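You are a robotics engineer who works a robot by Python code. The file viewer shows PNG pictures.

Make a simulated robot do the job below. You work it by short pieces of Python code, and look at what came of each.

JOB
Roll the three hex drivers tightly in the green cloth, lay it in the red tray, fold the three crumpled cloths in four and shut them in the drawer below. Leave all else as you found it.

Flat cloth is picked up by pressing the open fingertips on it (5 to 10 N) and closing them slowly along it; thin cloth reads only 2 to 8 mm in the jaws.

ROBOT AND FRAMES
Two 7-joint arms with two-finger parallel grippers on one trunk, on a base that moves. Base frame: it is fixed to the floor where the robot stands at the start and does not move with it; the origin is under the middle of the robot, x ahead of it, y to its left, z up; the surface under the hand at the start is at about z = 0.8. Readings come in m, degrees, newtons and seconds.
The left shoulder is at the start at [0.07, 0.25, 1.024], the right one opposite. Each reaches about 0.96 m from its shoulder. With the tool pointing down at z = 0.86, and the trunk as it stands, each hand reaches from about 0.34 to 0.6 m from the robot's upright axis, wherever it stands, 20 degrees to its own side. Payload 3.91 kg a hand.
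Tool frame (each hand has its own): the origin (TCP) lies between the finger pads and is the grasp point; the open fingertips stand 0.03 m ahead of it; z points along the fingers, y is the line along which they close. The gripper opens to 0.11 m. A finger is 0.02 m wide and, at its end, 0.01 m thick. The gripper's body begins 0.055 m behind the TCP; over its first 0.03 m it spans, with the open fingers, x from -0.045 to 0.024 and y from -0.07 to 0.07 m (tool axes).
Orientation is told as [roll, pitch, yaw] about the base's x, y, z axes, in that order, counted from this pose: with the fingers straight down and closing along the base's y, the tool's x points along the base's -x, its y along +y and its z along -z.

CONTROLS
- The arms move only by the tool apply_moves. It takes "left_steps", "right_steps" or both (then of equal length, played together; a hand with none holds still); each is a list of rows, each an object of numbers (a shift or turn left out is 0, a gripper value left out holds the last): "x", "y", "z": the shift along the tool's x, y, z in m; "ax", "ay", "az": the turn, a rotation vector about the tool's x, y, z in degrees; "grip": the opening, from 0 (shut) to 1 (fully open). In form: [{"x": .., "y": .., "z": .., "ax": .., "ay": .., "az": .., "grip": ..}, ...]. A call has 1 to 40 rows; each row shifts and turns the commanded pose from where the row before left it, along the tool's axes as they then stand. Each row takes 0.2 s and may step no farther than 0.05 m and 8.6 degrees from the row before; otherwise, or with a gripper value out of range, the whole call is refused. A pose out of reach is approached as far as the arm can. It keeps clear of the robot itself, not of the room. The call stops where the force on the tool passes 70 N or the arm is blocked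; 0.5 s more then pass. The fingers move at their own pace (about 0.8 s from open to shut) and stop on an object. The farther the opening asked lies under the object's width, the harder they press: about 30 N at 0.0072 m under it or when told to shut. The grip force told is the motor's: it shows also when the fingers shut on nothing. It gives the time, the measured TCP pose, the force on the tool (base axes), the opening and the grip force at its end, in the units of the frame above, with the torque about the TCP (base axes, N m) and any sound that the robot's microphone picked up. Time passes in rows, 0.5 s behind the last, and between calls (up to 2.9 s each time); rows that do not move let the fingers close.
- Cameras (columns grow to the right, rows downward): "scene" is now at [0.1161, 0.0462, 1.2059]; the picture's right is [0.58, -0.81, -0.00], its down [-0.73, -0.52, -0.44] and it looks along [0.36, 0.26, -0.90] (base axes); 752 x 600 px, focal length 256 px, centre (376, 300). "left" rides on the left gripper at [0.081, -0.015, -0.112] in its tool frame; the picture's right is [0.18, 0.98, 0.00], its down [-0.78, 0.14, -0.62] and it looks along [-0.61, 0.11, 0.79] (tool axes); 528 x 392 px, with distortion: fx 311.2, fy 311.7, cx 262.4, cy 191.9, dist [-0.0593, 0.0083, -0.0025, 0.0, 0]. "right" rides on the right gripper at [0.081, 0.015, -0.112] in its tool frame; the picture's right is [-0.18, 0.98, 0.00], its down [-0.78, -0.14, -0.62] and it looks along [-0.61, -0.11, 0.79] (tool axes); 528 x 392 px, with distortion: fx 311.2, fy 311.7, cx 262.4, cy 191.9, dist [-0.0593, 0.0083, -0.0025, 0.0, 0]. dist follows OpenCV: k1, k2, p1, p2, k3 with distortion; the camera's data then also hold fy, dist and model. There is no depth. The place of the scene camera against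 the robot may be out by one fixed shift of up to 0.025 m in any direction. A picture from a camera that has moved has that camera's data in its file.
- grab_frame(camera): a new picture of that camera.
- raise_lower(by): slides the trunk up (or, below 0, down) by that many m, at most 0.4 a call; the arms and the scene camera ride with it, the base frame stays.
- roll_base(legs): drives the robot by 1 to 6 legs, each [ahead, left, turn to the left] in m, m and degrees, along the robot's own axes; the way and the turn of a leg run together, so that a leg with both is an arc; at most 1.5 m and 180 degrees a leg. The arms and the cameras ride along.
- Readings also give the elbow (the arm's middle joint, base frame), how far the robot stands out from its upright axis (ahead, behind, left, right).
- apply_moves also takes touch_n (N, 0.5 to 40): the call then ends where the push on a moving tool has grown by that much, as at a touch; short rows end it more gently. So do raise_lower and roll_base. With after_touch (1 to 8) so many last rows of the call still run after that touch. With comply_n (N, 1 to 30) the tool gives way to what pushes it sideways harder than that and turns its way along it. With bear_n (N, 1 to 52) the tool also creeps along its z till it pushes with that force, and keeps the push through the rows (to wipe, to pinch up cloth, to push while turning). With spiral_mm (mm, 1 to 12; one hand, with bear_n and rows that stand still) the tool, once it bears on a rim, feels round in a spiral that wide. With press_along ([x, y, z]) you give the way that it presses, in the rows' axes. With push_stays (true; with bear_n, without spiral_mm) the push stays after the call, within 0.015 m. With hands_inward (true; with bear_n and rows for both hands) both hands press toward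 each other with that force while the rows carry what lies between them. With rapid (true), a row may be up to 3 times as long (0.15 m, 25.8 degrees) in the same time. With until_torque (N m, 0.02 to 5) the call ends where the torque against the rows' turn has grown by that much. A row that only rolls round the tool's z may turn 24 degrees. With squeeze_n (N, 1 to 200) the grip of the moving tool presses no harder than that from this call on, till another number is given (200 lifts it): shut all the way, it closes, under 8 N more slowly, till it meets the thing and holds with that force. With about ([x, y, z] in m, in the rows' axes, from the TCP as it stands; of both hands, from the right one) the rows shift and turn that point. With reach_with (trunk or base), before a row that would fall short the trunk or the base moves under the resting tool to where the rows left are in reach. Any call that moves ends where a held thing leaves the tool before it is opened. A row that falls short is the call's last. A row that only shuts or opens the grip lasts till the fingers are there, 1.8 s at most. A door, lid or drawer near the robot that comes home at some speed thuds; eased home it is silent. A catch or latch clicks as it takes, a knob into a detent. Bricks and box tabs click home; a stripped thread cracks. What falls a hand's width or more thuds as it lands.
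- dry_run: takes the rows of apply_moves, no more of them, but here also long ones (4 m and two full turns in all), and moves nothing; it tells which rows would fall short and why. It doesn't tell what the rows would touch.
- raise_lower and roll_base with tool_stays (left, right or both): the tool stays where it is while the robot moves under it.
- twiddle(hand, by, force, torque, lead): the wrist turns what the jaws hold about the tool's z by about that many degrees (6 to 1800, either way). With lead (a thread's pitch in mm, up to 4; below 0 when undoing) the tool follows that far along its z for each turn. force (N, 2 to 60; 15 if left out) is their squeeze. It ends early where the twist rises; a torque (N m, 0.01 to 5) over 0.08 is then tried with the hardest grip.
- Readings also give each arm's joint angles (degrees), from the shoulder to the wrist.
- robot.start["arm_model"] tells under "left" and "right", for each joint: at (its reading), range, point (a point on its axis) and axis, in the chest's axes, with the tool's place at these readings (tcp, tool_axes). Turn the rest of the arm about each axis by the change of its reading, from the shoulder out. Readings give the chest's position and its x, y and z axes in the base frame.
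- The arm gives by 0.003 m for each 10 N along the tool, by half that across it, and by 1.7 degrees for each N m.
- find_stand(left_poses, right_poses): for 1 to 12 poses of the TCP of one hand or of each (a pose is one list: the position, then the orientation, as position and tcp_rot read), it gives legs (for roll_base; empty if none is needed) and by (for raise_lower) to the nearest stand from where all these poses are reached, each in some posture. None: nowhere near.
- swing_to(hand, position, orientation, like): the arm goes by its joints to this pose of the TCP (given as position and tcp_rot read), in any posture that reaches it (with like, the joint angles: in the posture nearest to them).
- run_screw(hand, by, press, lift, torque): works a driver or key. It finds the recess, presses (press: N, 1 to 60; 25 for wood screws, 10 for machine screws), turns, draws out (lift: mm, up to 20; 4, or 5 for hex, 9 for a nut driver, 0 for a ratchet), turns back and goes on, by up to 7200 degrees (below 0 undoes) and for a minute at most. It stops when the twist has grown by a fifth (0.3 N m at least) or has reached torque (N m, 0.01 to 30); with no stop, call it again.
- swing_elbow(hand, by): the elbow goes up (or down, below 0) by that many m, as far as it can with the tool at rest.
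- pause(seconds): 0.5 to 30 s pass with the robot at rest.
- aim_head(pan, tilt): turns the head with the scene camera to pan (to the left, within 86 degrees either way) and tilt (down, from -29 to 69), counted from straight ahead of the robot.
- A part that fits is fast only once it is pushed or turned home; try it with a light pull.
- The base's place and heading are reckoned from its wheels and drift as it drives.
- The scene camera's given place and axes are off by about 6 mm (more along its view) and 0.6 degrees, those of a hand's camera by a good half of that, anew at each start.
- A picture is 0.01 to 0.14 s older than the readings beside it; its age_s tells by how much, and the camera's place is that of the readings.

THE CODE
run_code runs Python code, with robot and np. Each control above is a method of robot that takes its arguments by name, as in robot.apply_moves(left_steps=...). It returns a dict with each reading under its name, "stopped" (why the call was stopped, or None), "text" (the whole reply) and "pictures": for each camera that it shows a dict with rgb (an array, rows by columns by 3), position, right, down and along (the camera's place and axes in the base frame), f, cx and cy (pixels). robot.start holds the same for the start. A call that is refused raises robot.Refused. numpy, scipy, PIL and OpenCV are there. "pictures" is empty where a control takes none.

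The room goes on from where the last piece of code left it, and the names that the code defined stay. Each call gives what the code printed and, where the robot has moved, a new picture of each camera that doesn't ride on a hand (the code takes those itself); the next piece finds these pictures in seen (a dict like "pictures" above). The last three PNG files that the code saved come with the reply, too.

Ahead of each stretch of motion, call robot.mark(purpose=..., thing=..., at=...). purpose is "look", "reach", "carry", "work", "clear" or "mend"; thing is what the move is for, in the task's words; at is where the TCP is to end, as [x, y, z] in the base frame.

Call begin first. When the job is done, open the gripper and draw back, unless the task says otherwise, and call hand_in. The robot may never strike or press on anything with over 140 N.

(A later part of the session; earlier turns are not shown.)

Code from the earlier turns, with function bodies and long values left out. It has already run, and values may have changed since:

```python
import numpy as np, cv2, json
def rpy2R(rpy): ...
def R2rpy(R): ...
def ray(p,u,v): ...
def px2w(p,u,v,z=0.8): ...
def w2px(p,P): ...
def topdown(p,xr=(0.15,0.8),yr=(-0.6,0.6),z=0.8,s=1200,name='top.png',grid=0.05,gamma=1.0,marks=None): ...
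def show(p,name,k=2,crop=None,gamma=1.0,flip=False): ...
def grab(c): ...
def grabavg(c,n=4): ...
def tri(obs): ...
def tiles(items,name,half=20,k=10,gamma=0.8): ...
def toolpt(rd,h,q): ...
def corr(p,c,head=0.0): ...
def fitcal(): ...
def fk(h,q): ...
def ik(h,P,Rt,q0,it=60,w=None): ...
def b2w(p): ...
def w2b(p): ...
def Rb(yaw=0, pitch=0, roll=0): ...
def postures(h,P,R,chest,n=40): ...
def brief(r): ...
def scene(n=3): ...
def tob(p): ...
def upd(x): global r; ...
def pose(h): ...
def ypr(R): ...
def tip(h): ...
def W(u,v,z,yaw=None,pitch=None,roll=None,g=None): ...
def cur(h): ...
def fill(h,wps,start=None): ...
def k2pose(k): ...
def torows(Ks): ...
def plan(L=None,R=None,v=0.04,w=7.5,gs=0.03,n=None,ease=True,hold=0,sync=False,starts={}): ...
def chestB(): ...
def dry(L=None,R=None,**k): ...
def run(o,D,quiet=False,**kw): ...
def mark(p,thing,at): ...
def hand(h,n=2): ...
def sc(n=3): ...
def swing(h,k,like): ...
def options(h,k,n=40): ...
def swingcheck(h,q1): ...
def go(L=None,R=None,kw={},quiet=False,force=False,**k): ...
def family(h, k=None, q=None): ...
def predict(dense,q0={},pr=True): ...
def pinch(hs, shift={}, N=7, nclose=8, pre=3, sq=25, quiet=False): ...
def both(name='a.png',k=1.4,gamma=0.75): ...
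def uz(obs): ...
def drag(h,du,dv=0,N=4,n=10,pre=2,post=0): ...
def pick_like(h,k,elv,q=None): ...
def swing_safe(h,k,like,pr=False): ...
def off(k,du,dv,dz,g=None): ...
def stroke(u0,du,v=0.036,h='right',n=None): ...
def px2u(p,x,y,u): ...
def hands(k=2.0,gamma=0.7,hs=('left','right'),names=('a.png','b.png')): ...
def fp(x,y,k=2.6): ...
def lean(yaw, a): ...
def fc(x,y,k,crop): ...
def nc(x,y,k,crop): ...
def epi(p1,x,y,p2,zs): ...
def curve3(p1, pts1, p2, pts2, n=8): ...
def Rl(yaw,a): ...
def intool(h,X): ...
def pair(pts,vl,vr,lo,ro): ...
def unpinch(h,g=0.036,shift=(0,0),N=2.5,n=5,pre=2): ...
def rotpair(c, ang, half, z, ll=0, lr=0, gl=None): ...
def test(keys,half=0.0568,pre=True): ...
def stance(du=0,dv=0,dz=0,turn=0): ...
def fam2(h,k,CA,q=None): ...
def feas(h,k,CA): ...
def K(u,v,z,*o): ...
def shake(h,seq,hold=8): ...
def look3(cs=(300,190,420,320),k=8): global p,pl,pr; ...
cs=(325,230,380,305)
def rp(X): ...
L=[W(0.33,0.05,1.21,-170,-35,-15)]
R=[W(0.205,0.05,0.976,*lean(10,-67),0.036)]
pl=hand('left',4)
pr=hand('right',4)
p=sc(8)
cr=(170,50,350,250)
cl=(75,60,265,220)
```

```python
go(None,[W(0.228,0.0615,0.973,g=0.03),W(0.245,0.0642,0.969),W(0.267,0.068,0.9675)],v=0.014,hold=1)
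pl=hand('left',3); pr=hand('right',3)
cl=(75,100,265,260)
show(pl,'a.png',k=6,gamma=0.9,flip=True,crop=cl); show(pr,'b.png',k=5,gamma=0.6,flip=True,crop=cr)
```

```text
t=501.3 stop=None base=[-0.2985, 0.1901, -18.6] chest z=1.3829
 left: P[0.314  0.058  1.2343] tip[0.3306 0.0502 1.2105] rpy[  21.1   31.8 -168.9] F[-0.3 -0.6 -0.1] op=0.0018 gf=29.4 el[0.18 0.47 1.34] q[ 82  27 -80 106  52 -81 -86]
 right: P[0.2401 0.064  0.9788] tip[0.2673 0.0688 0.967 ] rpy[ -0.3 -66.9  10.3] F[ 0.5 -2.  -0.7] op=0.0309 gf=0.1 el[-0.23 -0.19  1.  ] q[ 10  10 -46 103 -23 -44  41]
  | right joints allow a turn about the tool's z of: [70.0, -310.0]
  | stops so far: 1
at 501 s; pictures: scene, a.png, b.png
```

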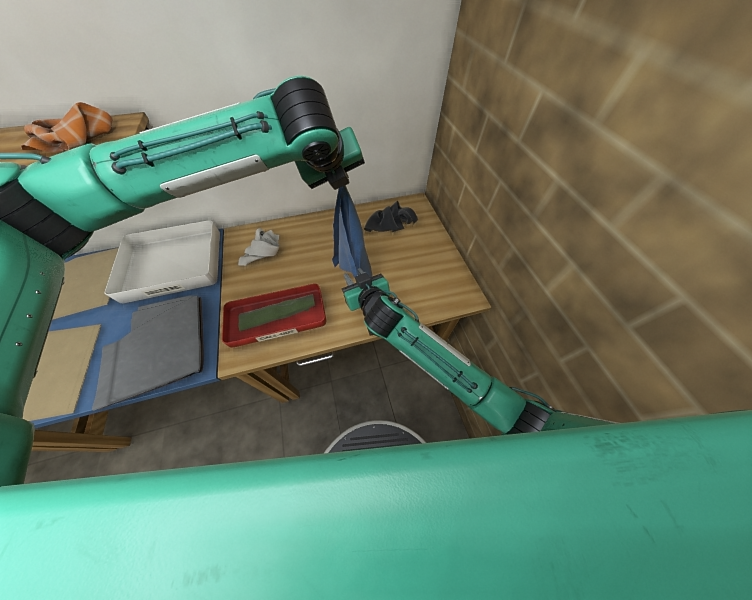

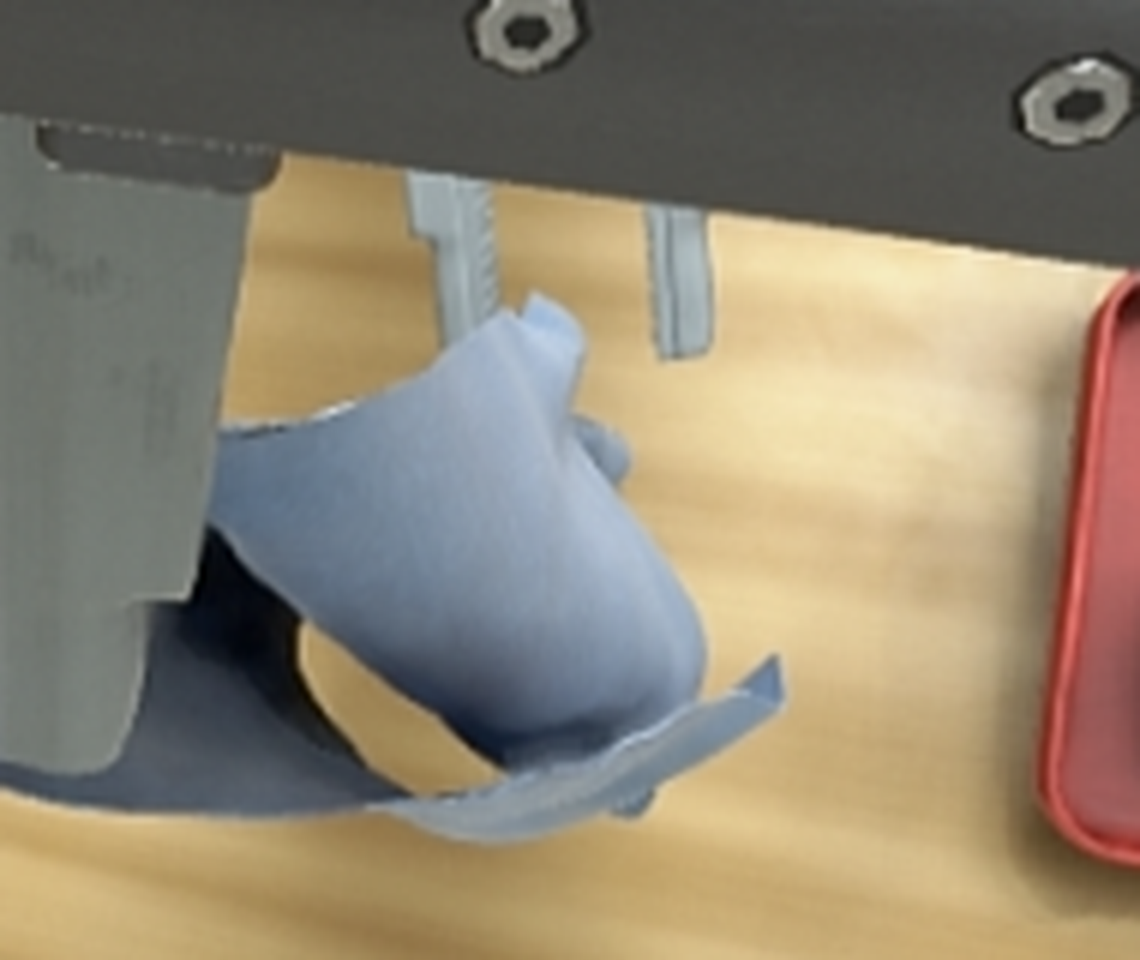

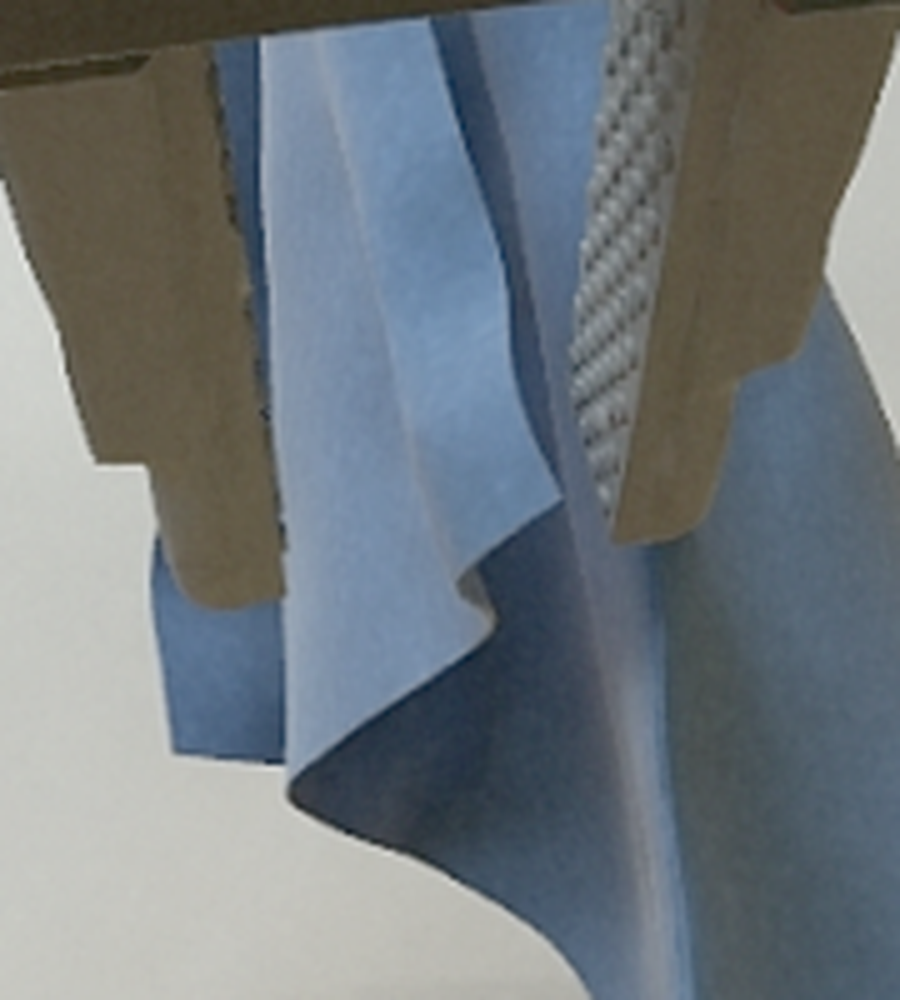

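```python
go(None,[W(0.2675,0.064,0.9675,g=0)],n=2,hold=1)
L=[W(0.355,0.07,1.165,-176,-32,-8),W(0.37,0.10,1.10,-180,-28,0)]
R=[W(0.165,0.08,1.01,5,-45,0),W(0.117,0.10,1.10,0,-22,0)]
o,D=dry(L,R,sync=True,v=0.03)
print(np.linalg.norm(D['left'][:,:3]-D['right'][:,:3],axis=1).round(3))
```

```text
t=501.9 stop=None base=[-0.2985, 0.1901, -18.6] chest z=1.3829
 left: P[0.3142 0.0579 1.2342] tip[0.3307 0.0501 1.2104] rpy[  21.1   31.8 -168.9] F[-0.4 -0.7 -0.1] op=0.0018 gf=29.9 el[0.18 0.47 1.34] q[ 82  27 -80 106  52 -81 -86]
 right: P[0.2401 0.0588 0.9797] tip[0.2672 0.0636 0.9679] rpy[ -0.2 -66.9  10.2] F[ 0.8 -1.8 -0.6] op=0.0018 gf=29.8 el[-0.23 -0.19  1.  ] q[ 10  11 -46 103 -22 -44  41]
  | right joints allow a turn about the tool's z of: [70.0, -310.0]
  | stops so far: 1
9 rows: every row is in reach
 model left err 0.0001 elbow v 0.46 0.47 zmin 1.32 j6 82 end [0.18 0.46 1.32] [ 80.  25. -89.  93.  53. -82. -98.]
 model right err 0.0219 elbow v -0.19 0.03 zmin 0.99 j6 114 end [-0.22  0.03  1.02] [   5.  -22.  -37.  123.  -27. -114.    9.]
  shelf distance 0.35
[0.251 0.25  0.249 0.247 0.246 0.245 0.244 0.245 0.25  0.253]
at 502 s; pictures: scene
```

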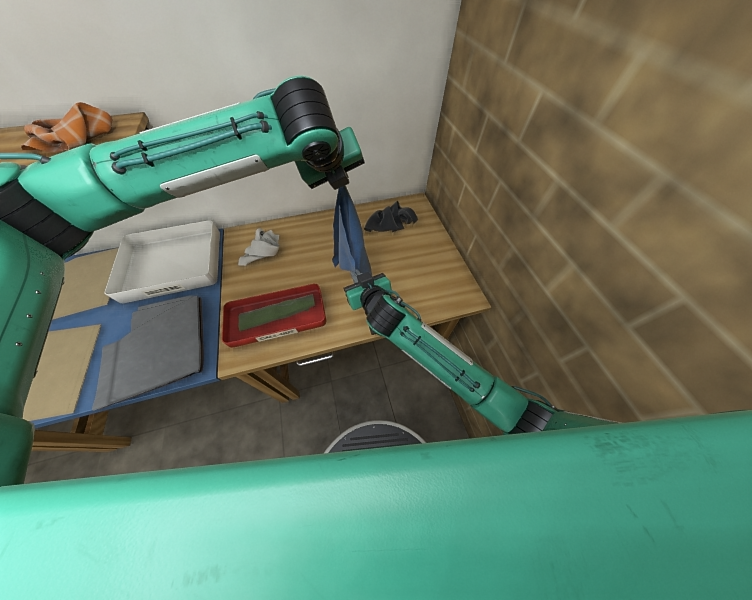

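```python
L=[W(0.355,0.07,1.16,-176,-32,-8),W(0.37,0.10,1.09,-180,-28,0)]
R=[W(0.165,0.08,1.005,6,-52,0),W(0.117,0.10,1.09,0,-36,0)]
o,D=dry(L,R,sync=True,v=0.025)
mark('work','blue cloth',[0.37,0.10,1.09])
go(L,R,sync=True,v=0.025,hold=8)
look3((270,170,420,330),6)
```

```text
10 rows: every row is in reach
 model left err 0.0002 elbow v 0.46 0.47 zmin 1.31 j6 81 end [0.18 0.46 1.31] [ 79.  25. -90.  93.  52. -81. -98.]
 model right err 0.0 elbow v -0.19 -0.05 zmin 0.99 j6 109 end [-0.21 -0.05  1.  ] [   9.   -9.  -47.  128.  -21. -109.   25.]
  shelf distance 0.349
t=505.7 stop=None base=[-0.2985, 0.1901, -18.6] chest z=1.3832
 left: P[0.3556 0.1012 1.1162] tip[0.3699 0.1011 1.0898] rpy[  0.   28.4 179.9] F[-0.3 -0.6 -0.2] op=0.0018 gf=30.3 el[0.17 0.46 1.31] q[ 79  25 -89  94  51 -82 -98]
 right: P[0.0991 0.0996 1.1141] tip[0.1167 0.0996 1.0898] rpy[  0.  -36.    0.3] F[ 0.9 -1.  -0.7] op=0.0018 gf=30.4 el[-0.21 -0.06  1.  ] q[   9   -8  -47  128  -21 -109   25]
  | left joints allow a turn about the tool's z of: [80.0, -330.0]
  | right joints allow a turn about the tool's z of: [0.0, -320.0]
  | stops so far: 1
at 507 s; pictures: scene, a.png, b.png, c.png
```

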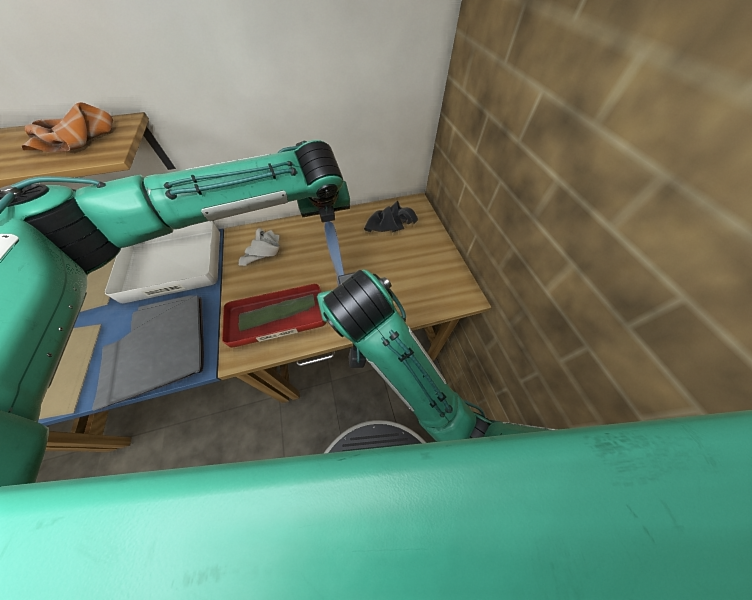

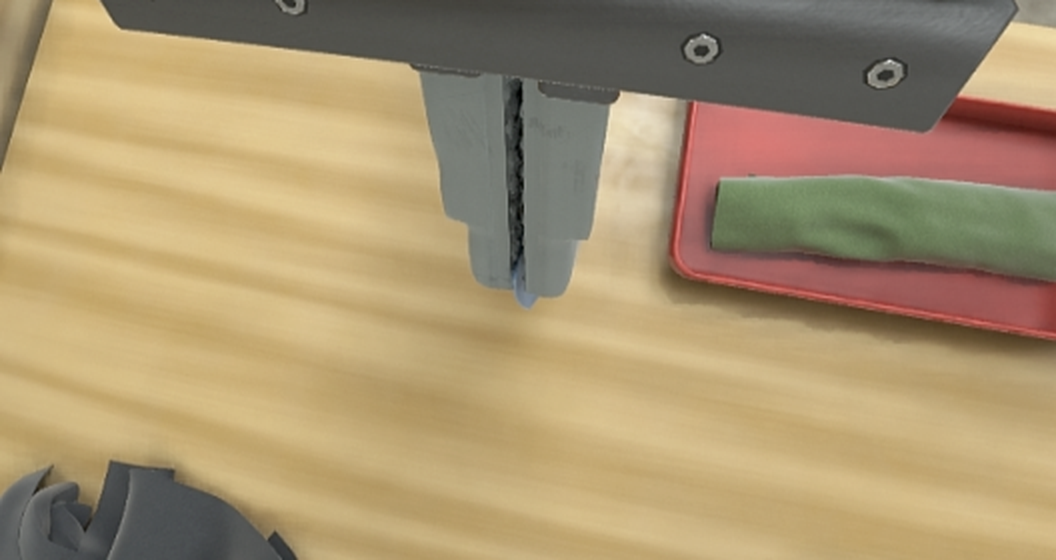

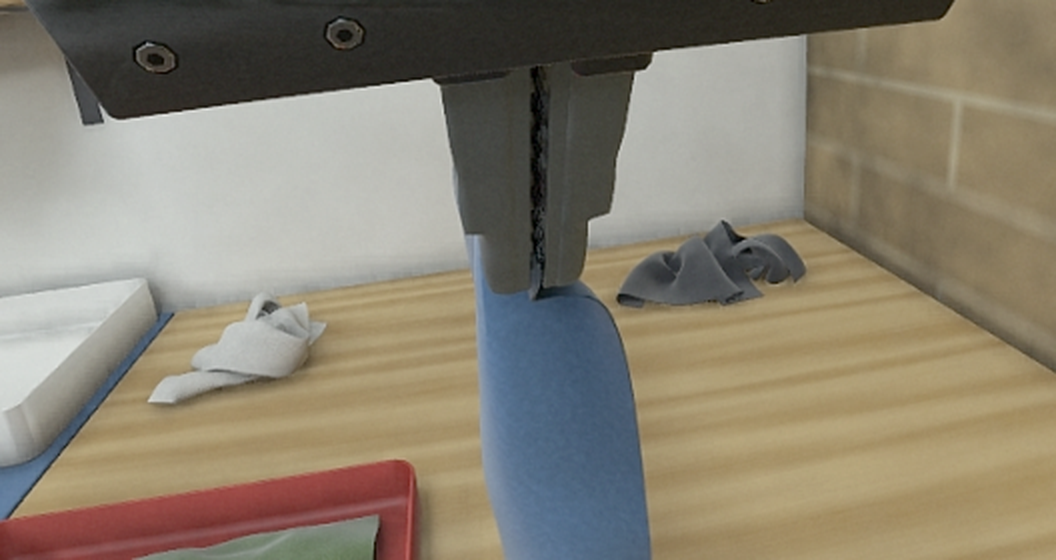

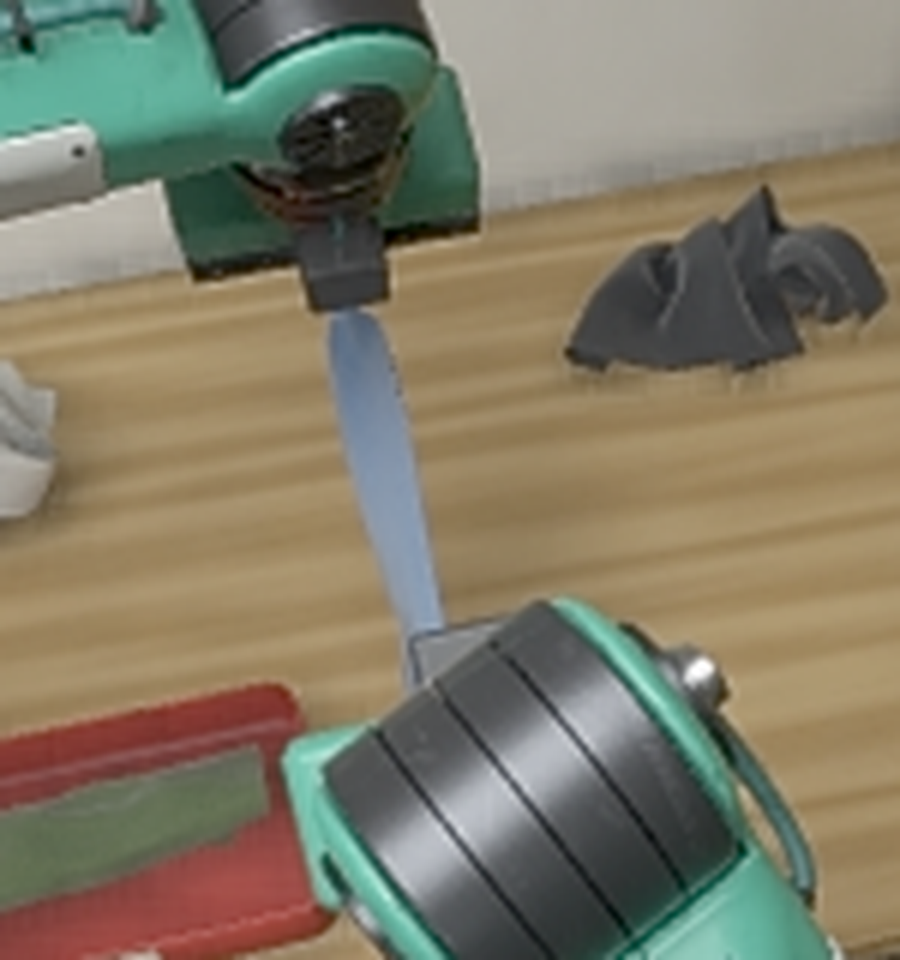

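```python
pts=[(0.128,1.085),(0.105,1.062),(0.06,1.046),(0.015,1.005),(-0.035,0.958)]
rpit=[-34,-30,-26,-20,-14]
L=[W(0.372,v_,z_,-180,-27,0) for v_,z_ in pts]
R=[W(0.112,v_,z_,0,pp,0) for (v_,z_),pp in zip(pts,rpit)]
o,D=dry(L,R,sync=True,v=0.014)
mark('work','blue cloth',[0.372,-0.035,0.958])
go(L,R,sync=True,v=0.014,hold=2)
look3((290,190,450,360),5.5)
```

```text
19 rows: every row is in reach
 model left err 0.0002 elbow v 0.31 0.48 zmin 1.24 j6 82 end [0.16 0.31 1.24] [ 69.   2. -94.  64.  46. -72. -98.]
 model right err 0.0002 elbow v -0.12 -0.04 zmin 0.99 j6 112 end [-0.25 -0.12  0.99] [   5.    1.  -25.  119.   -0. -110.   15.]
  shelf distance 0.344
t=512.3 stop=None base=[-0.2985, 0.1901, -18.6] chest z=1.383
 left: P[ 0.3584 -0.0345  0.985 ] tip[ 0.3718 -0.0345  0.9582] rpy[   0.    26.6 -179.8] F[-0.2 -0.7 -0.1] op=0.0018 gf=29.9 el[0.16 0.31 1.24] q[ 70   3 -94  65  46 -72 -97]
 right: P[ 0.1047 -0.0348  0.986 ] tip[ 0.112  -0.0347  0.9569] rpy[  0.4 -14.   -0.5] F[ 0.2 -0.4 -0.6] op=0.0018 gf=29.9 el[-0.24 -0.16  0.99] q[   7    7  -29  120    5 -109   22]
  | left joints allow a turn about the tool's z of: [80.0, -280.0]
  | right joints allow a turn about the tool's z of: [50.0, -280.0]
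  | stops so far: 1
at 512 s; pictures: scene, a.png, b.png, c.png
```

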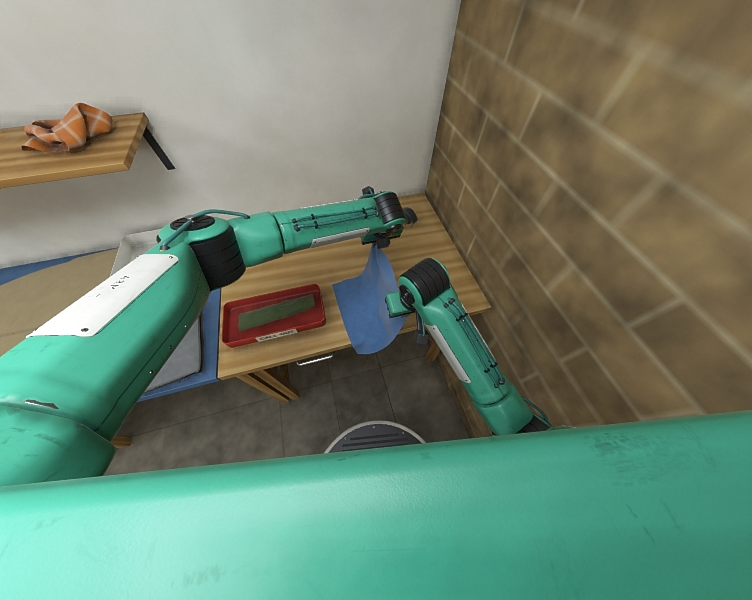

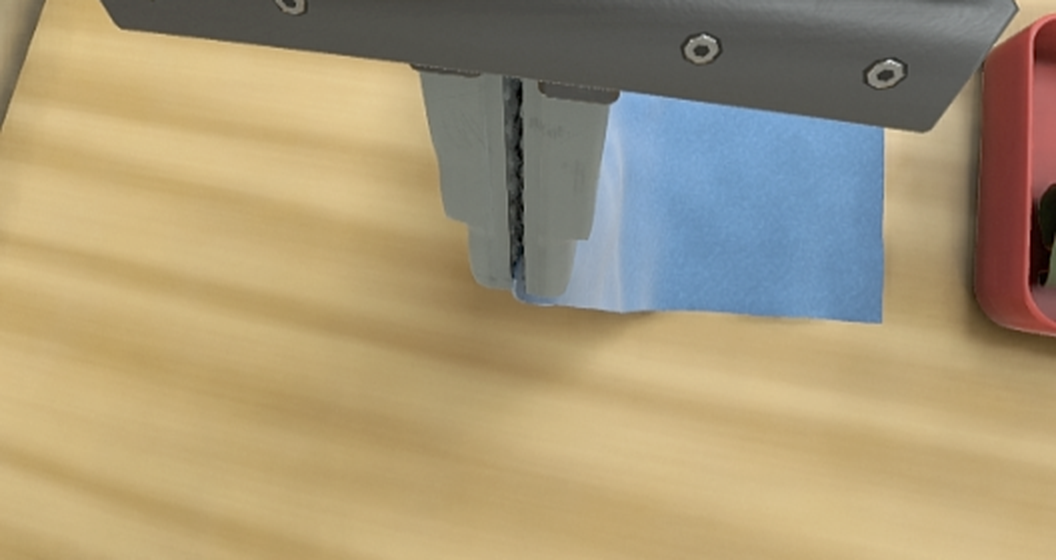

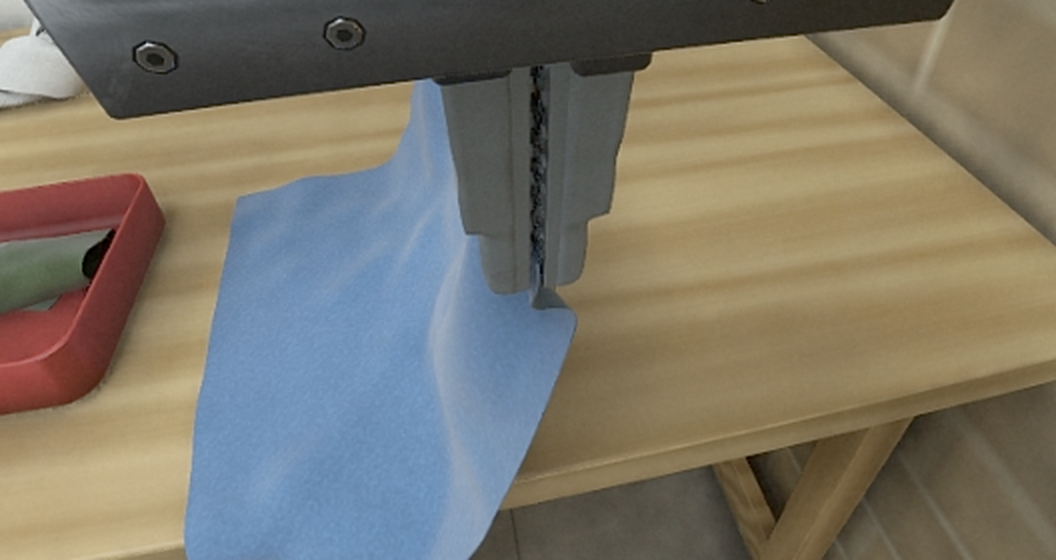

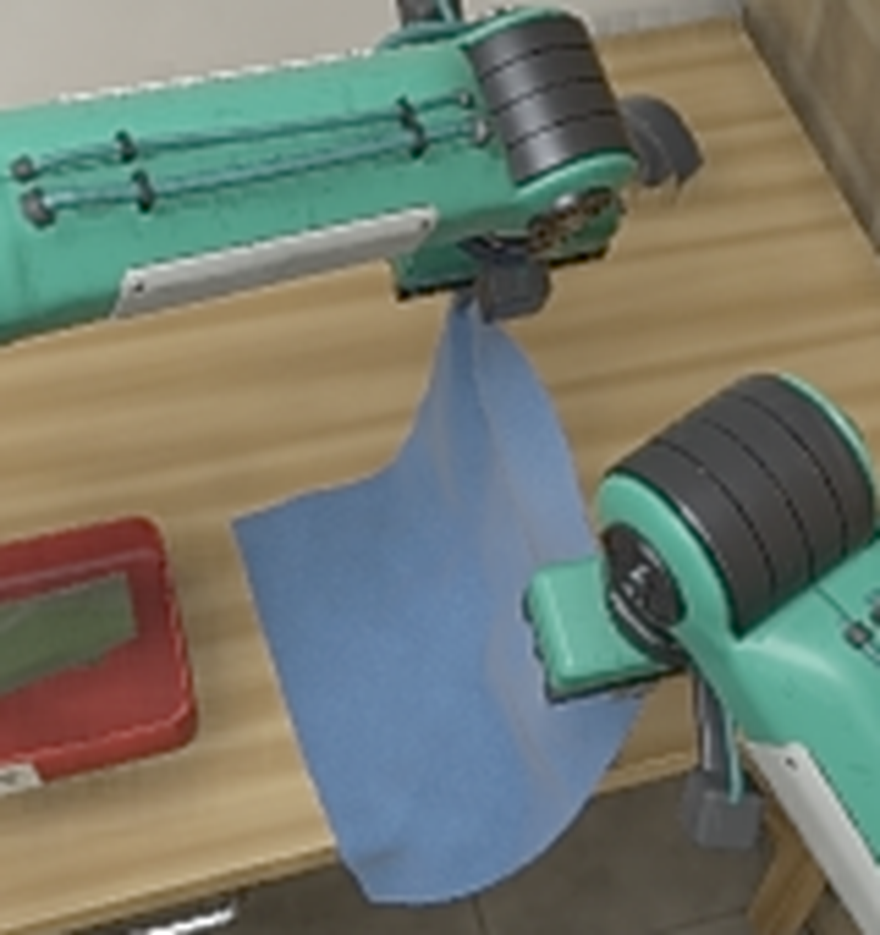

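```python
c0=(0,0,528,280); cs=(290,190,450,360)
print('far',px2w(p,*nc(232,522,5.5,cs),0.803).round(4),px2w(pl,*fc(881,323,2,c0),0.803).round(4),px2w(pr,*fc(238,197,2,c0),0.803).round(4))
print('near',px2w(p,*nc(368,900,5.5,cs),0.803).round(4),px2w(p,*nc(368,900,5.5,cs),0.795).round(4),'edge',px2w(p,*nc(338,852,5.5,cs),0.802).round(4),px2w(pr,*fc(186,535,2,c0),0.803).round(4))
print('far side edge',px2w(pl,*fc(660,311,2,c0),0.803).round(4))
topdown(p,(0.05,0.45),(-0.15,0.25),0.803,2400,'c.png',0.025,0.8)
```

```text
far [0.3636 0.1271 0.803 ] [0.3653 0.1261 0.803 ] [0.3666 0.1397 0.803 ]
near [0.093  0.1029 0.803 ] [0.0959 0.1027 0.795 ] edge [0.1252 0.1124 0.802 ] [0.1322 0.1205 0.803 ]
far side edge [0.3764 0.0192 0.803 ]
at 512 s; pictures: c.png
```

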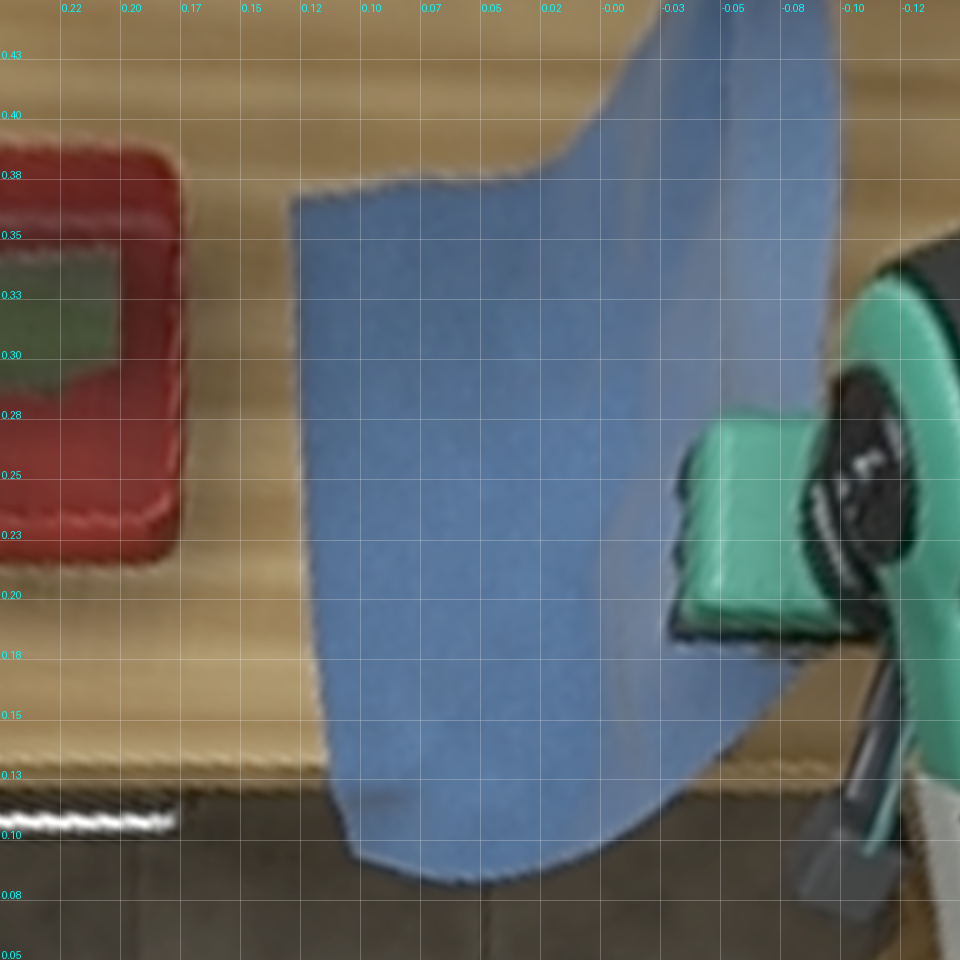

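```python
pts=[(0.006,-0.05,0.975),(0.012,-0.072,0.985),(0.012,-0.078,0.965),(0.010,-0.072,0.942)]
L=[W(0.372+d,v_,z_,-180,-27,0) for d,v_,z_ in pts]
R=[W(0.111+d,v_,z_,0,pp,0) for (d,v_,z_),pp in zip(pts,[-17,-19,-17,-14])]
o,D=dry(L,R,sync=True,v=0.012)
go(L,R,sync=True,v=0.012,hold=1)
look3((290,190,450,360),5.5)
topdown(p,(0.05,0.45),(-0.15,0.25),0.803,2400,'c.png',0.025,0.8);
```

```text
10 rows: every row is in reach
 model left err 0.0002 elbow v 0.25 0.31 zmin 1.24 j6 72 end [0.14 0.26 1.24] [  68.   -5.  -94.   53.   46.  -68. -101.]
 model right err 0.0002 elbow v -0.19 -0.16 zmin 0.99 j6 109 end [-0.24 -0.19  0.99] [   7.   10.  -26.  118.    8. -106.   19.]
  shelf distance 0.406
t=514.8 stop=None base=[-0.2985, 0.1901, -18.6] chest z=1.3832
 left: P[ 0.3687 -0.0727  0.9678] tip[ 0.3825 -0.0725  0.9411] rpy[  -0.4   27.2 -180. ] F[-0.2 -0.7 -0.2] op=0.0018 gf=30.4 el[0.14 0.26 1.24] q[  68   -5  -93   53   45  -69 -101]
 right: P[ 0.1127 -0.0722  0.9717] tip[ 0.12   -0.0722  0.9426] rpy[ -0.1 -13.9   0.3] F[ 0.4 -0.4 -0.6] op=0.0018 gf=29.7 el[-0.25 -0.19  0.99] q[   7   10  -26  118    8 -106   19]
  | left joints allow a turn about the tool's z of: [80.0, -280.0]
  | right joints allow a turn about the tool's z of: [60.0, -280.0]
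  | stops so far: 1
at 515 s; pictures: scene, a.png, b.png, c.png
```

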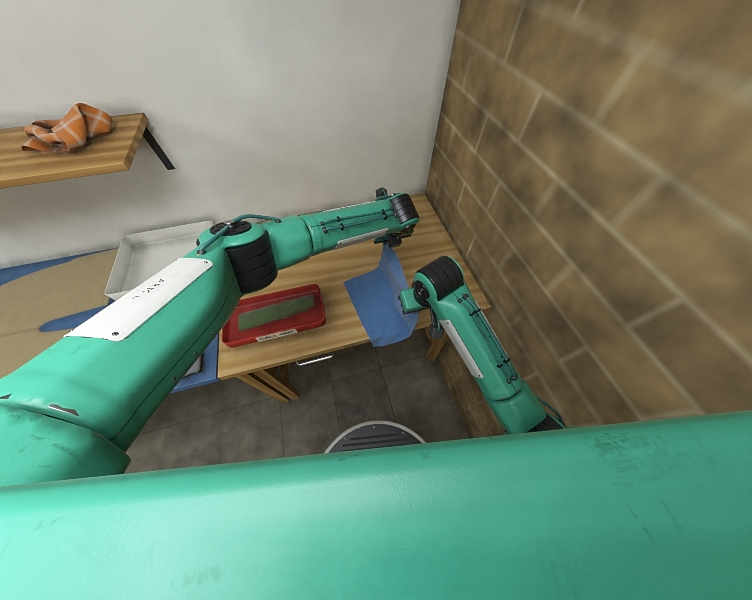

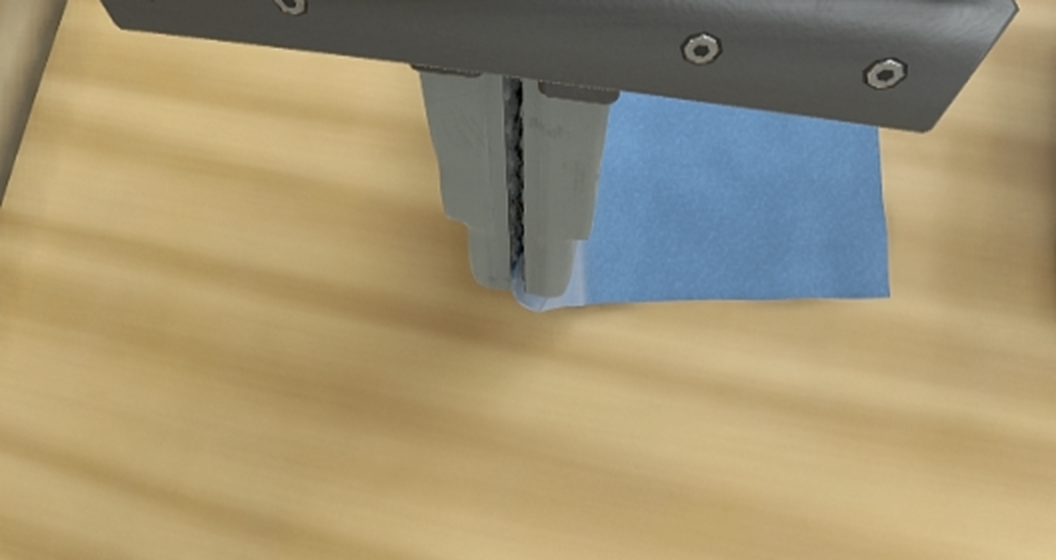

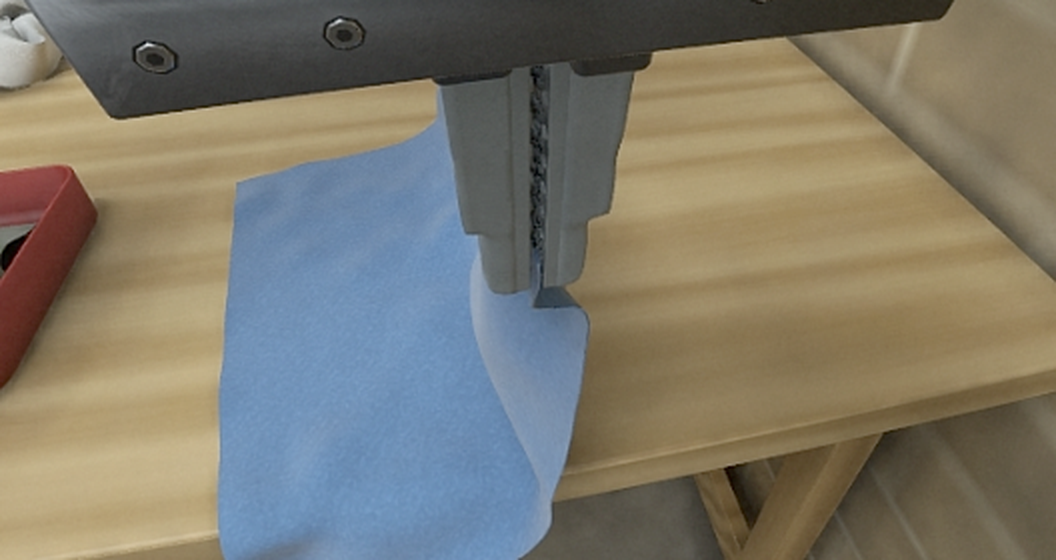

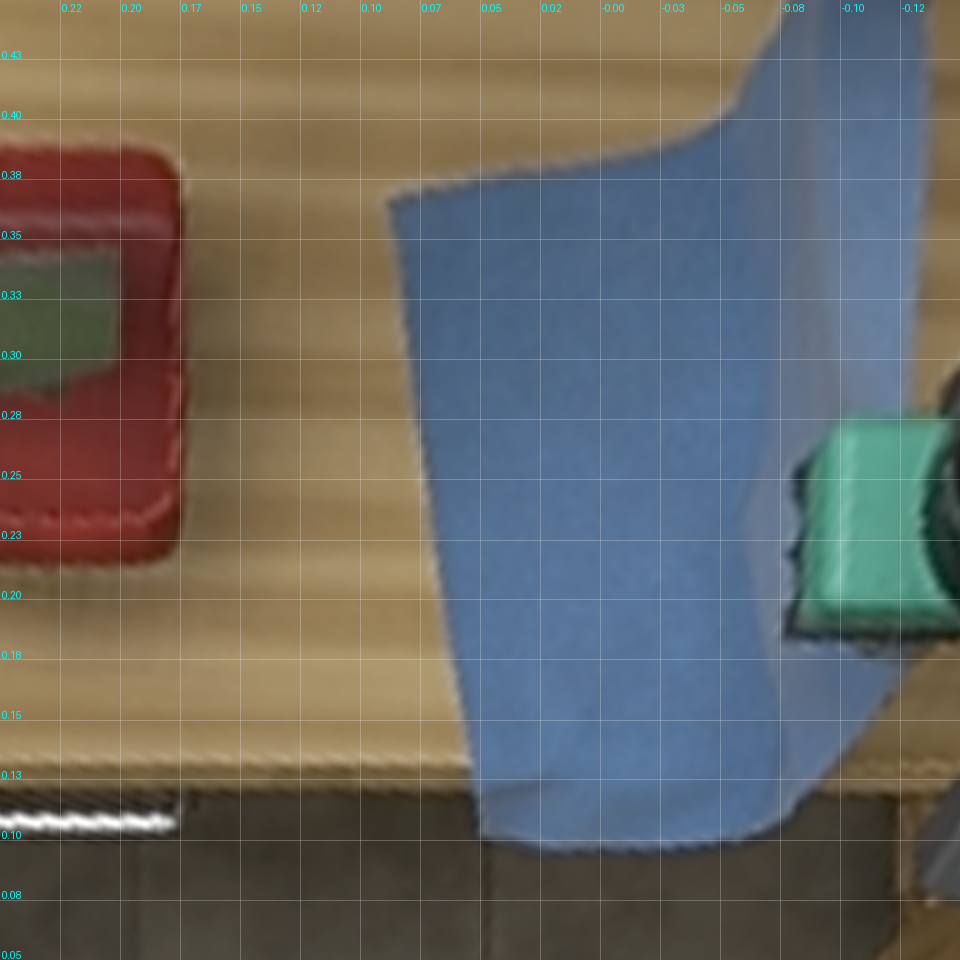

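```python
print('far',px2w(pl,*fc(889,297,2,c0),0.803).round(4),px2w(pr,*fc(237,182,2,c0),0.803).round(4))
print('edge',px2w(pr,*fc(218,530,2,c0),0.803).round(4),px2w(pr,*fc(224,350,2,c0),0.803).round(4),px2w(pl,*fc(878,128,2,c0),0.803).round(4))
print('bench edge',px2w(pr,*fc(10,566-8,2,c0),0.801).round(4),px2w(pr,*fc(600,466,2,c0),0.801).round(4))
def fold1(cl_,cr_,start=None,half=0.14,rl=22,rr=22,pl_=-25,pr_=-6,zl=0.8085,zr=0.805,short=0.014):
    # cl_, cr_: where the tips' u-line ends over the two lower corners
    cl_=np.array(cl_); cr_=np.array(cr_); d=(cl_-cr_)/np.linalg.norm(cl_-cr_); n=np.array([d[1],-d[0]]); ya=np.degrees(np.arctan2(d[1],d[0]))
    prof=[(half-0.012,0.922,0.1),(0.092,0.897,0.35),(0.058,0.862,0.65),(0.030,0.830,0.9),(short,None,1.0)]
    L=[W(*(cl_+s*n),z or zl,-180+ya,pl_,-rl*f) for s,z,f in prof]; R=[W(*(cr_+s*n),z or zr,ya,pr_-6*(1-f),-rr*f) for s,z,f in prof]
    return L,R,n
L,R,nn=fold1((0.363,0.088),(0.102,0.052))
print(np.array(L,float).round(3),np.array(R,float).round(3)); dry(L,R,sync=True,v=0.016);
```

```text
far [0.3656 0.0846 0.803 ] [0.3681 0.0987 0.803 ]
edge [0.1308 0.0614 0.803 ] [0.2228 0.0772 0.803 ] [0.2847 0.0747 0.803 ]
bench edge [0.1337 0.1471 0.801 ] [ 0.1301 -0.0968  0.801 ]
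[[   0.38    -0.039    0.922 -172.147  -25.      -2.2        nan]
 [   0.376   -0.003    0.897 -172.147  -25.      -7.7        nan]
 [   0.371    0.031    0.862 -172.147  -25.     -14.3        nan]
 [   0.367    0.058    0.83  -172.147  -25.     -19.8        nan]
 [   0.365    0.074    0.808 -172.147  -25.     -22.         nan]] [[  0.119  -0.075   0.922   7.853 -11.4    -2.2       nan]
 [  0.115  -0.039   0.897   7.853  -9.9    -7.7       nan]
 [  0.11   -0.005   0.862   7.853  -8.1   -14.3       nan]
 [  0.106   0.022   0.83    7.853  -6.6   -19.8       nan]
 [  0.104   0.038   0.805   7.853  -6.    -22.        nan]]
15 rows: every row is in reach
 model left err 0.0001 elbow v 0.25 0.44 zmin 1.16 j6 69 end [0.11 0.44 1.16] [  54.   21.  -91.   68.   44.  -35. -101.]
 model right err 0.0001 elbow v -0.2 -0.11 zmin 0.99 j6 107 end [-0.21 -0.11  0.99] [  11.   -1.  -49.   87.  -14. -104.   28.]
  shelf distance 0.386
at 515 s; pictures: scene
```

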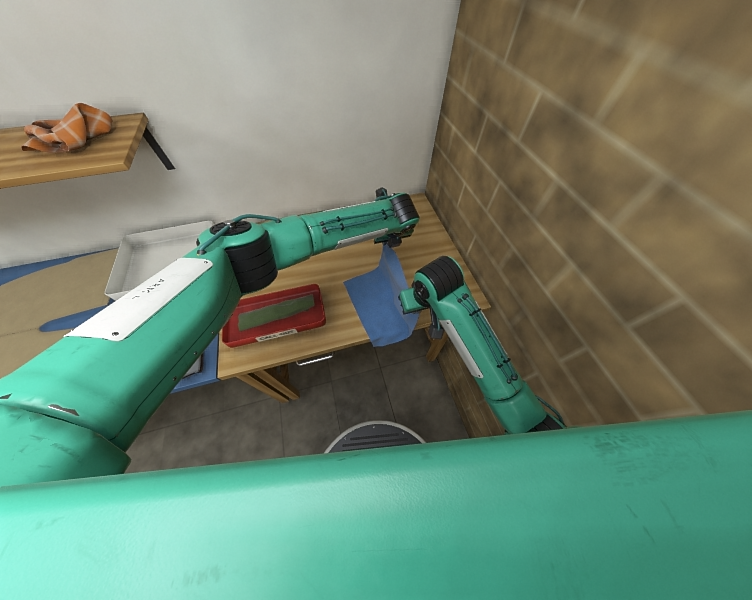

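```python
L,R,nn=fold1((0.363,0.086),(0.102,0.053),zl=0.813,zr=0.806)
mark('work','blue cloth (first fold)',[0.365,0.073,0.813])
go(L,R,sync=True,v=0.016,hold=1)
look3((290,190,450,360),5.5)
topdown(p,(0.05,0.45),(-0.15,0.25),0.803,2400,'c.png',0.025,0.8);
```

```text
t=518.9 stop=None base=[-0.2985, 0.1901, -18.6] chest z=1.3827
 left: P[0.3535 0.0842 0.839 ] tip[0.3651 0.0727 0.8138] rpy[  25.3   21.9 -172.9] F[-0.1 -0.8  2.6] op=0.0018 gf=29.8 el[0.12 0.45 1.16] q[  55   22  -92   69   44  -35 -101]
 right: P[0.102 0.05  0.833] tip[0.1049 0.0388 0.8053] rpy[-22.4  -3.2   6.6] F[ 0.3 -0.1  0.2] op=0.0018 gf=30.0 el[-0.21 -0.11  0.99] q[  10   -2  -48   88  -15 -104   28]
  | left joints allow a turn about the tool's z of: [130.0, -260.0]
  | right joints allow a turn about the tool's z of: [50.0, -260.0]
  | stops so far: 1
at 519 s; pictures: scene, a.png, b.png, c.png
```

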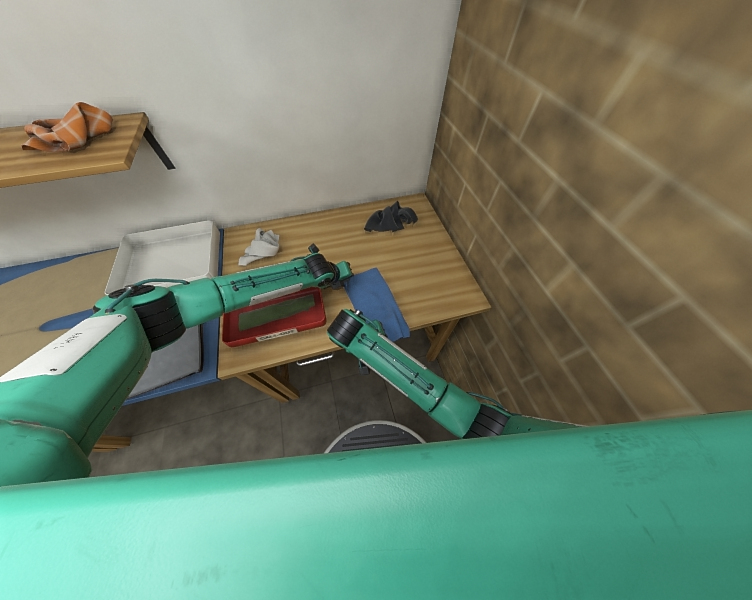

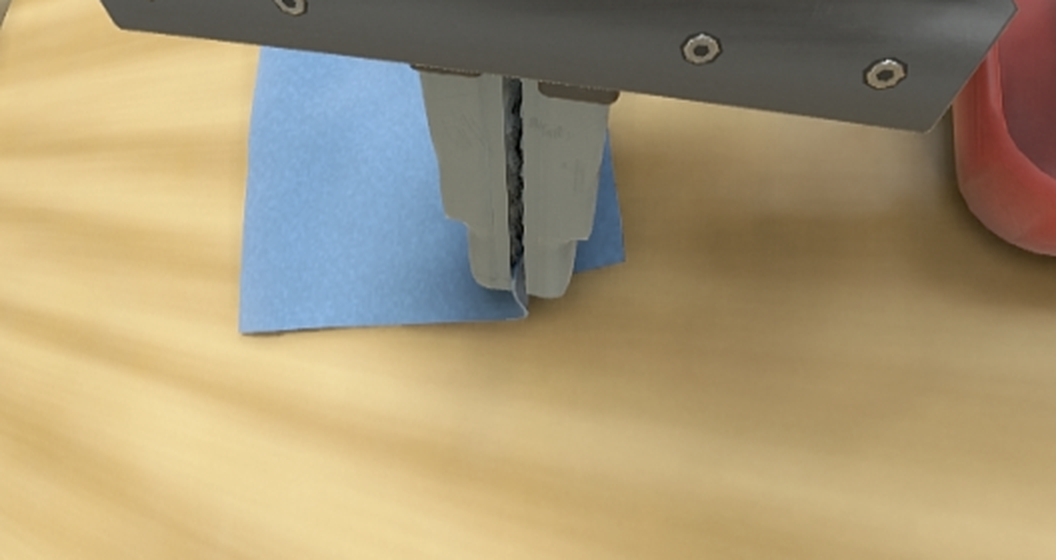

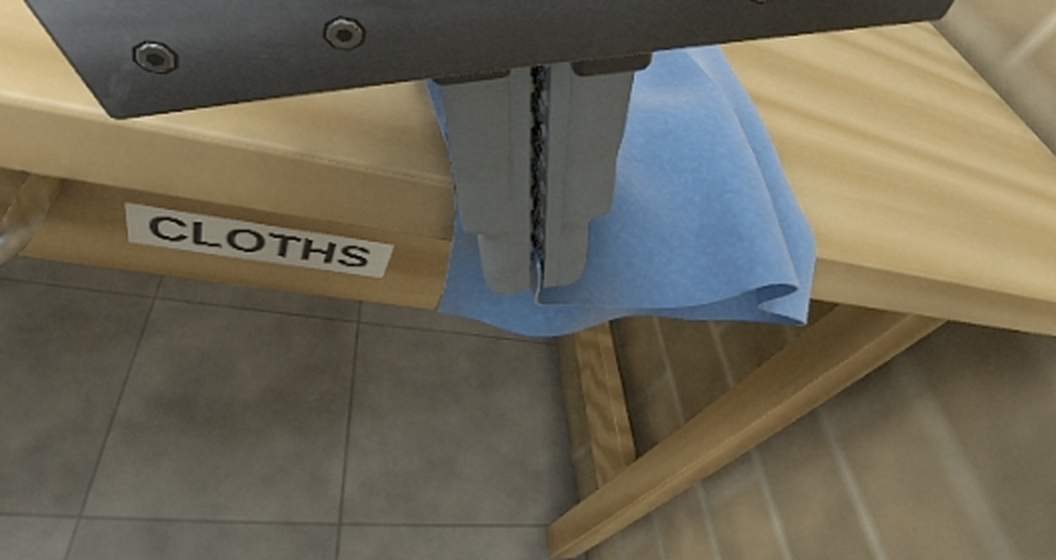

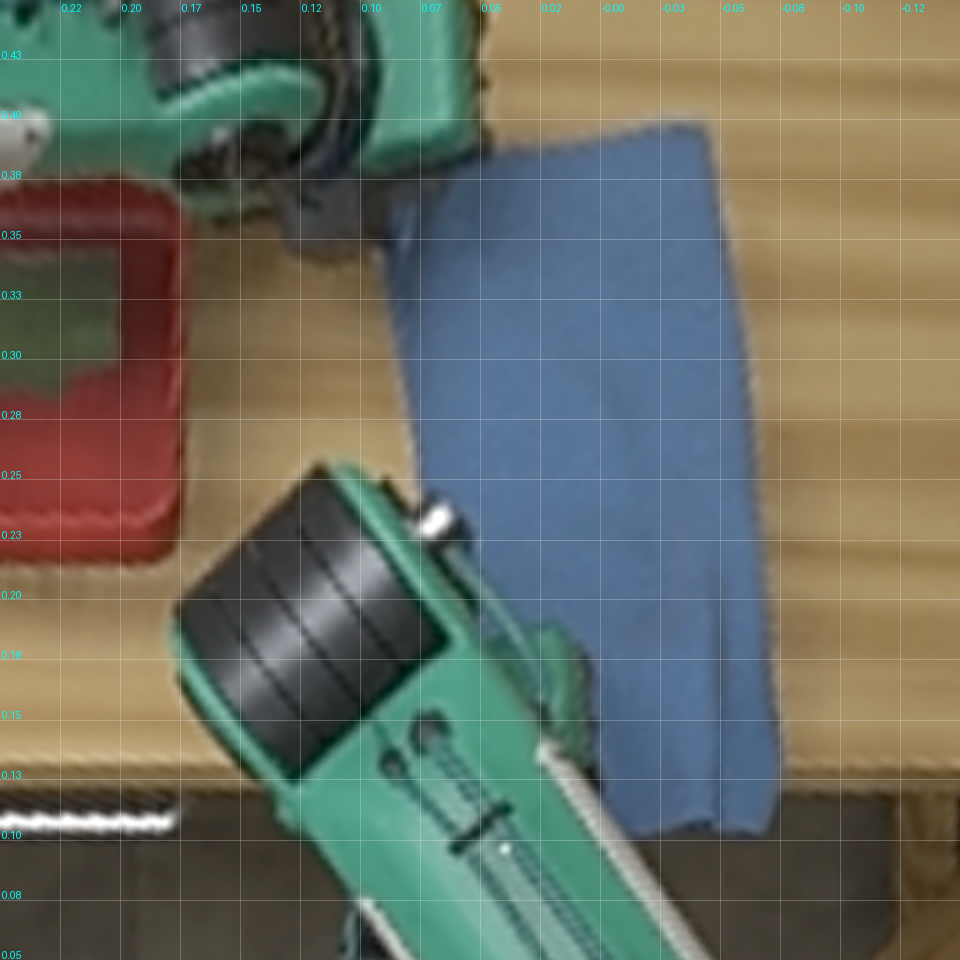

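```python
print(px2w(pl,*fc(625,262,2,c0),0.803).round(4),px2w(pl,*fc(240,333,2,c0),0.803).round(4))
L=[W(0.3615,0.084,0.8165)]; R=[W(0.103,0.061,0.808)]
go(L,R,n=4,hold=1)
look3((290,190,450,360),5.5)
topdown(p,(0.05,0.45),(-0.15,0.25),0.803,2400,'c.png',0.025,0.8);
```

```text
[0.3616 0.0947 0.803 ] [ 0.3943 -0.0479  0.803 ]
t=520.7 stop=None base=[-0.2985, 0.1901, -18.6] chest z=1.3827
 left: P[0.3496 0.0945 0.8411] tip[0.3612 0.0831 0.8159] rpy[  25.2   21.9 -173. ] F[-0.  -0.4 -0.1] op=0.0018 gf=29.6 el[0.11 0.46 1.16] q[  55   23  -92   71   43  -36 -101]
 right: P[0.1005 0.0724 0.8356] tip[0.1034 0.0612 0.8079] rpy[-22.4  -3.2   6.6] F[ 0.3  0.1 -0.4] op=0.0018 gf=30.5 el[-0.21 -0.09  0.99] q[  10   -4  -49   86  -16 -105   29]
  | left joints allow a turn about the tool's z of: [140.0, -260.0]
  | right joints allow a turn about the tool's z of: [40.0, -260.0]
  | stops so far: 1
at 521 s; pictures: scene, a.png, b.png, c.png
```

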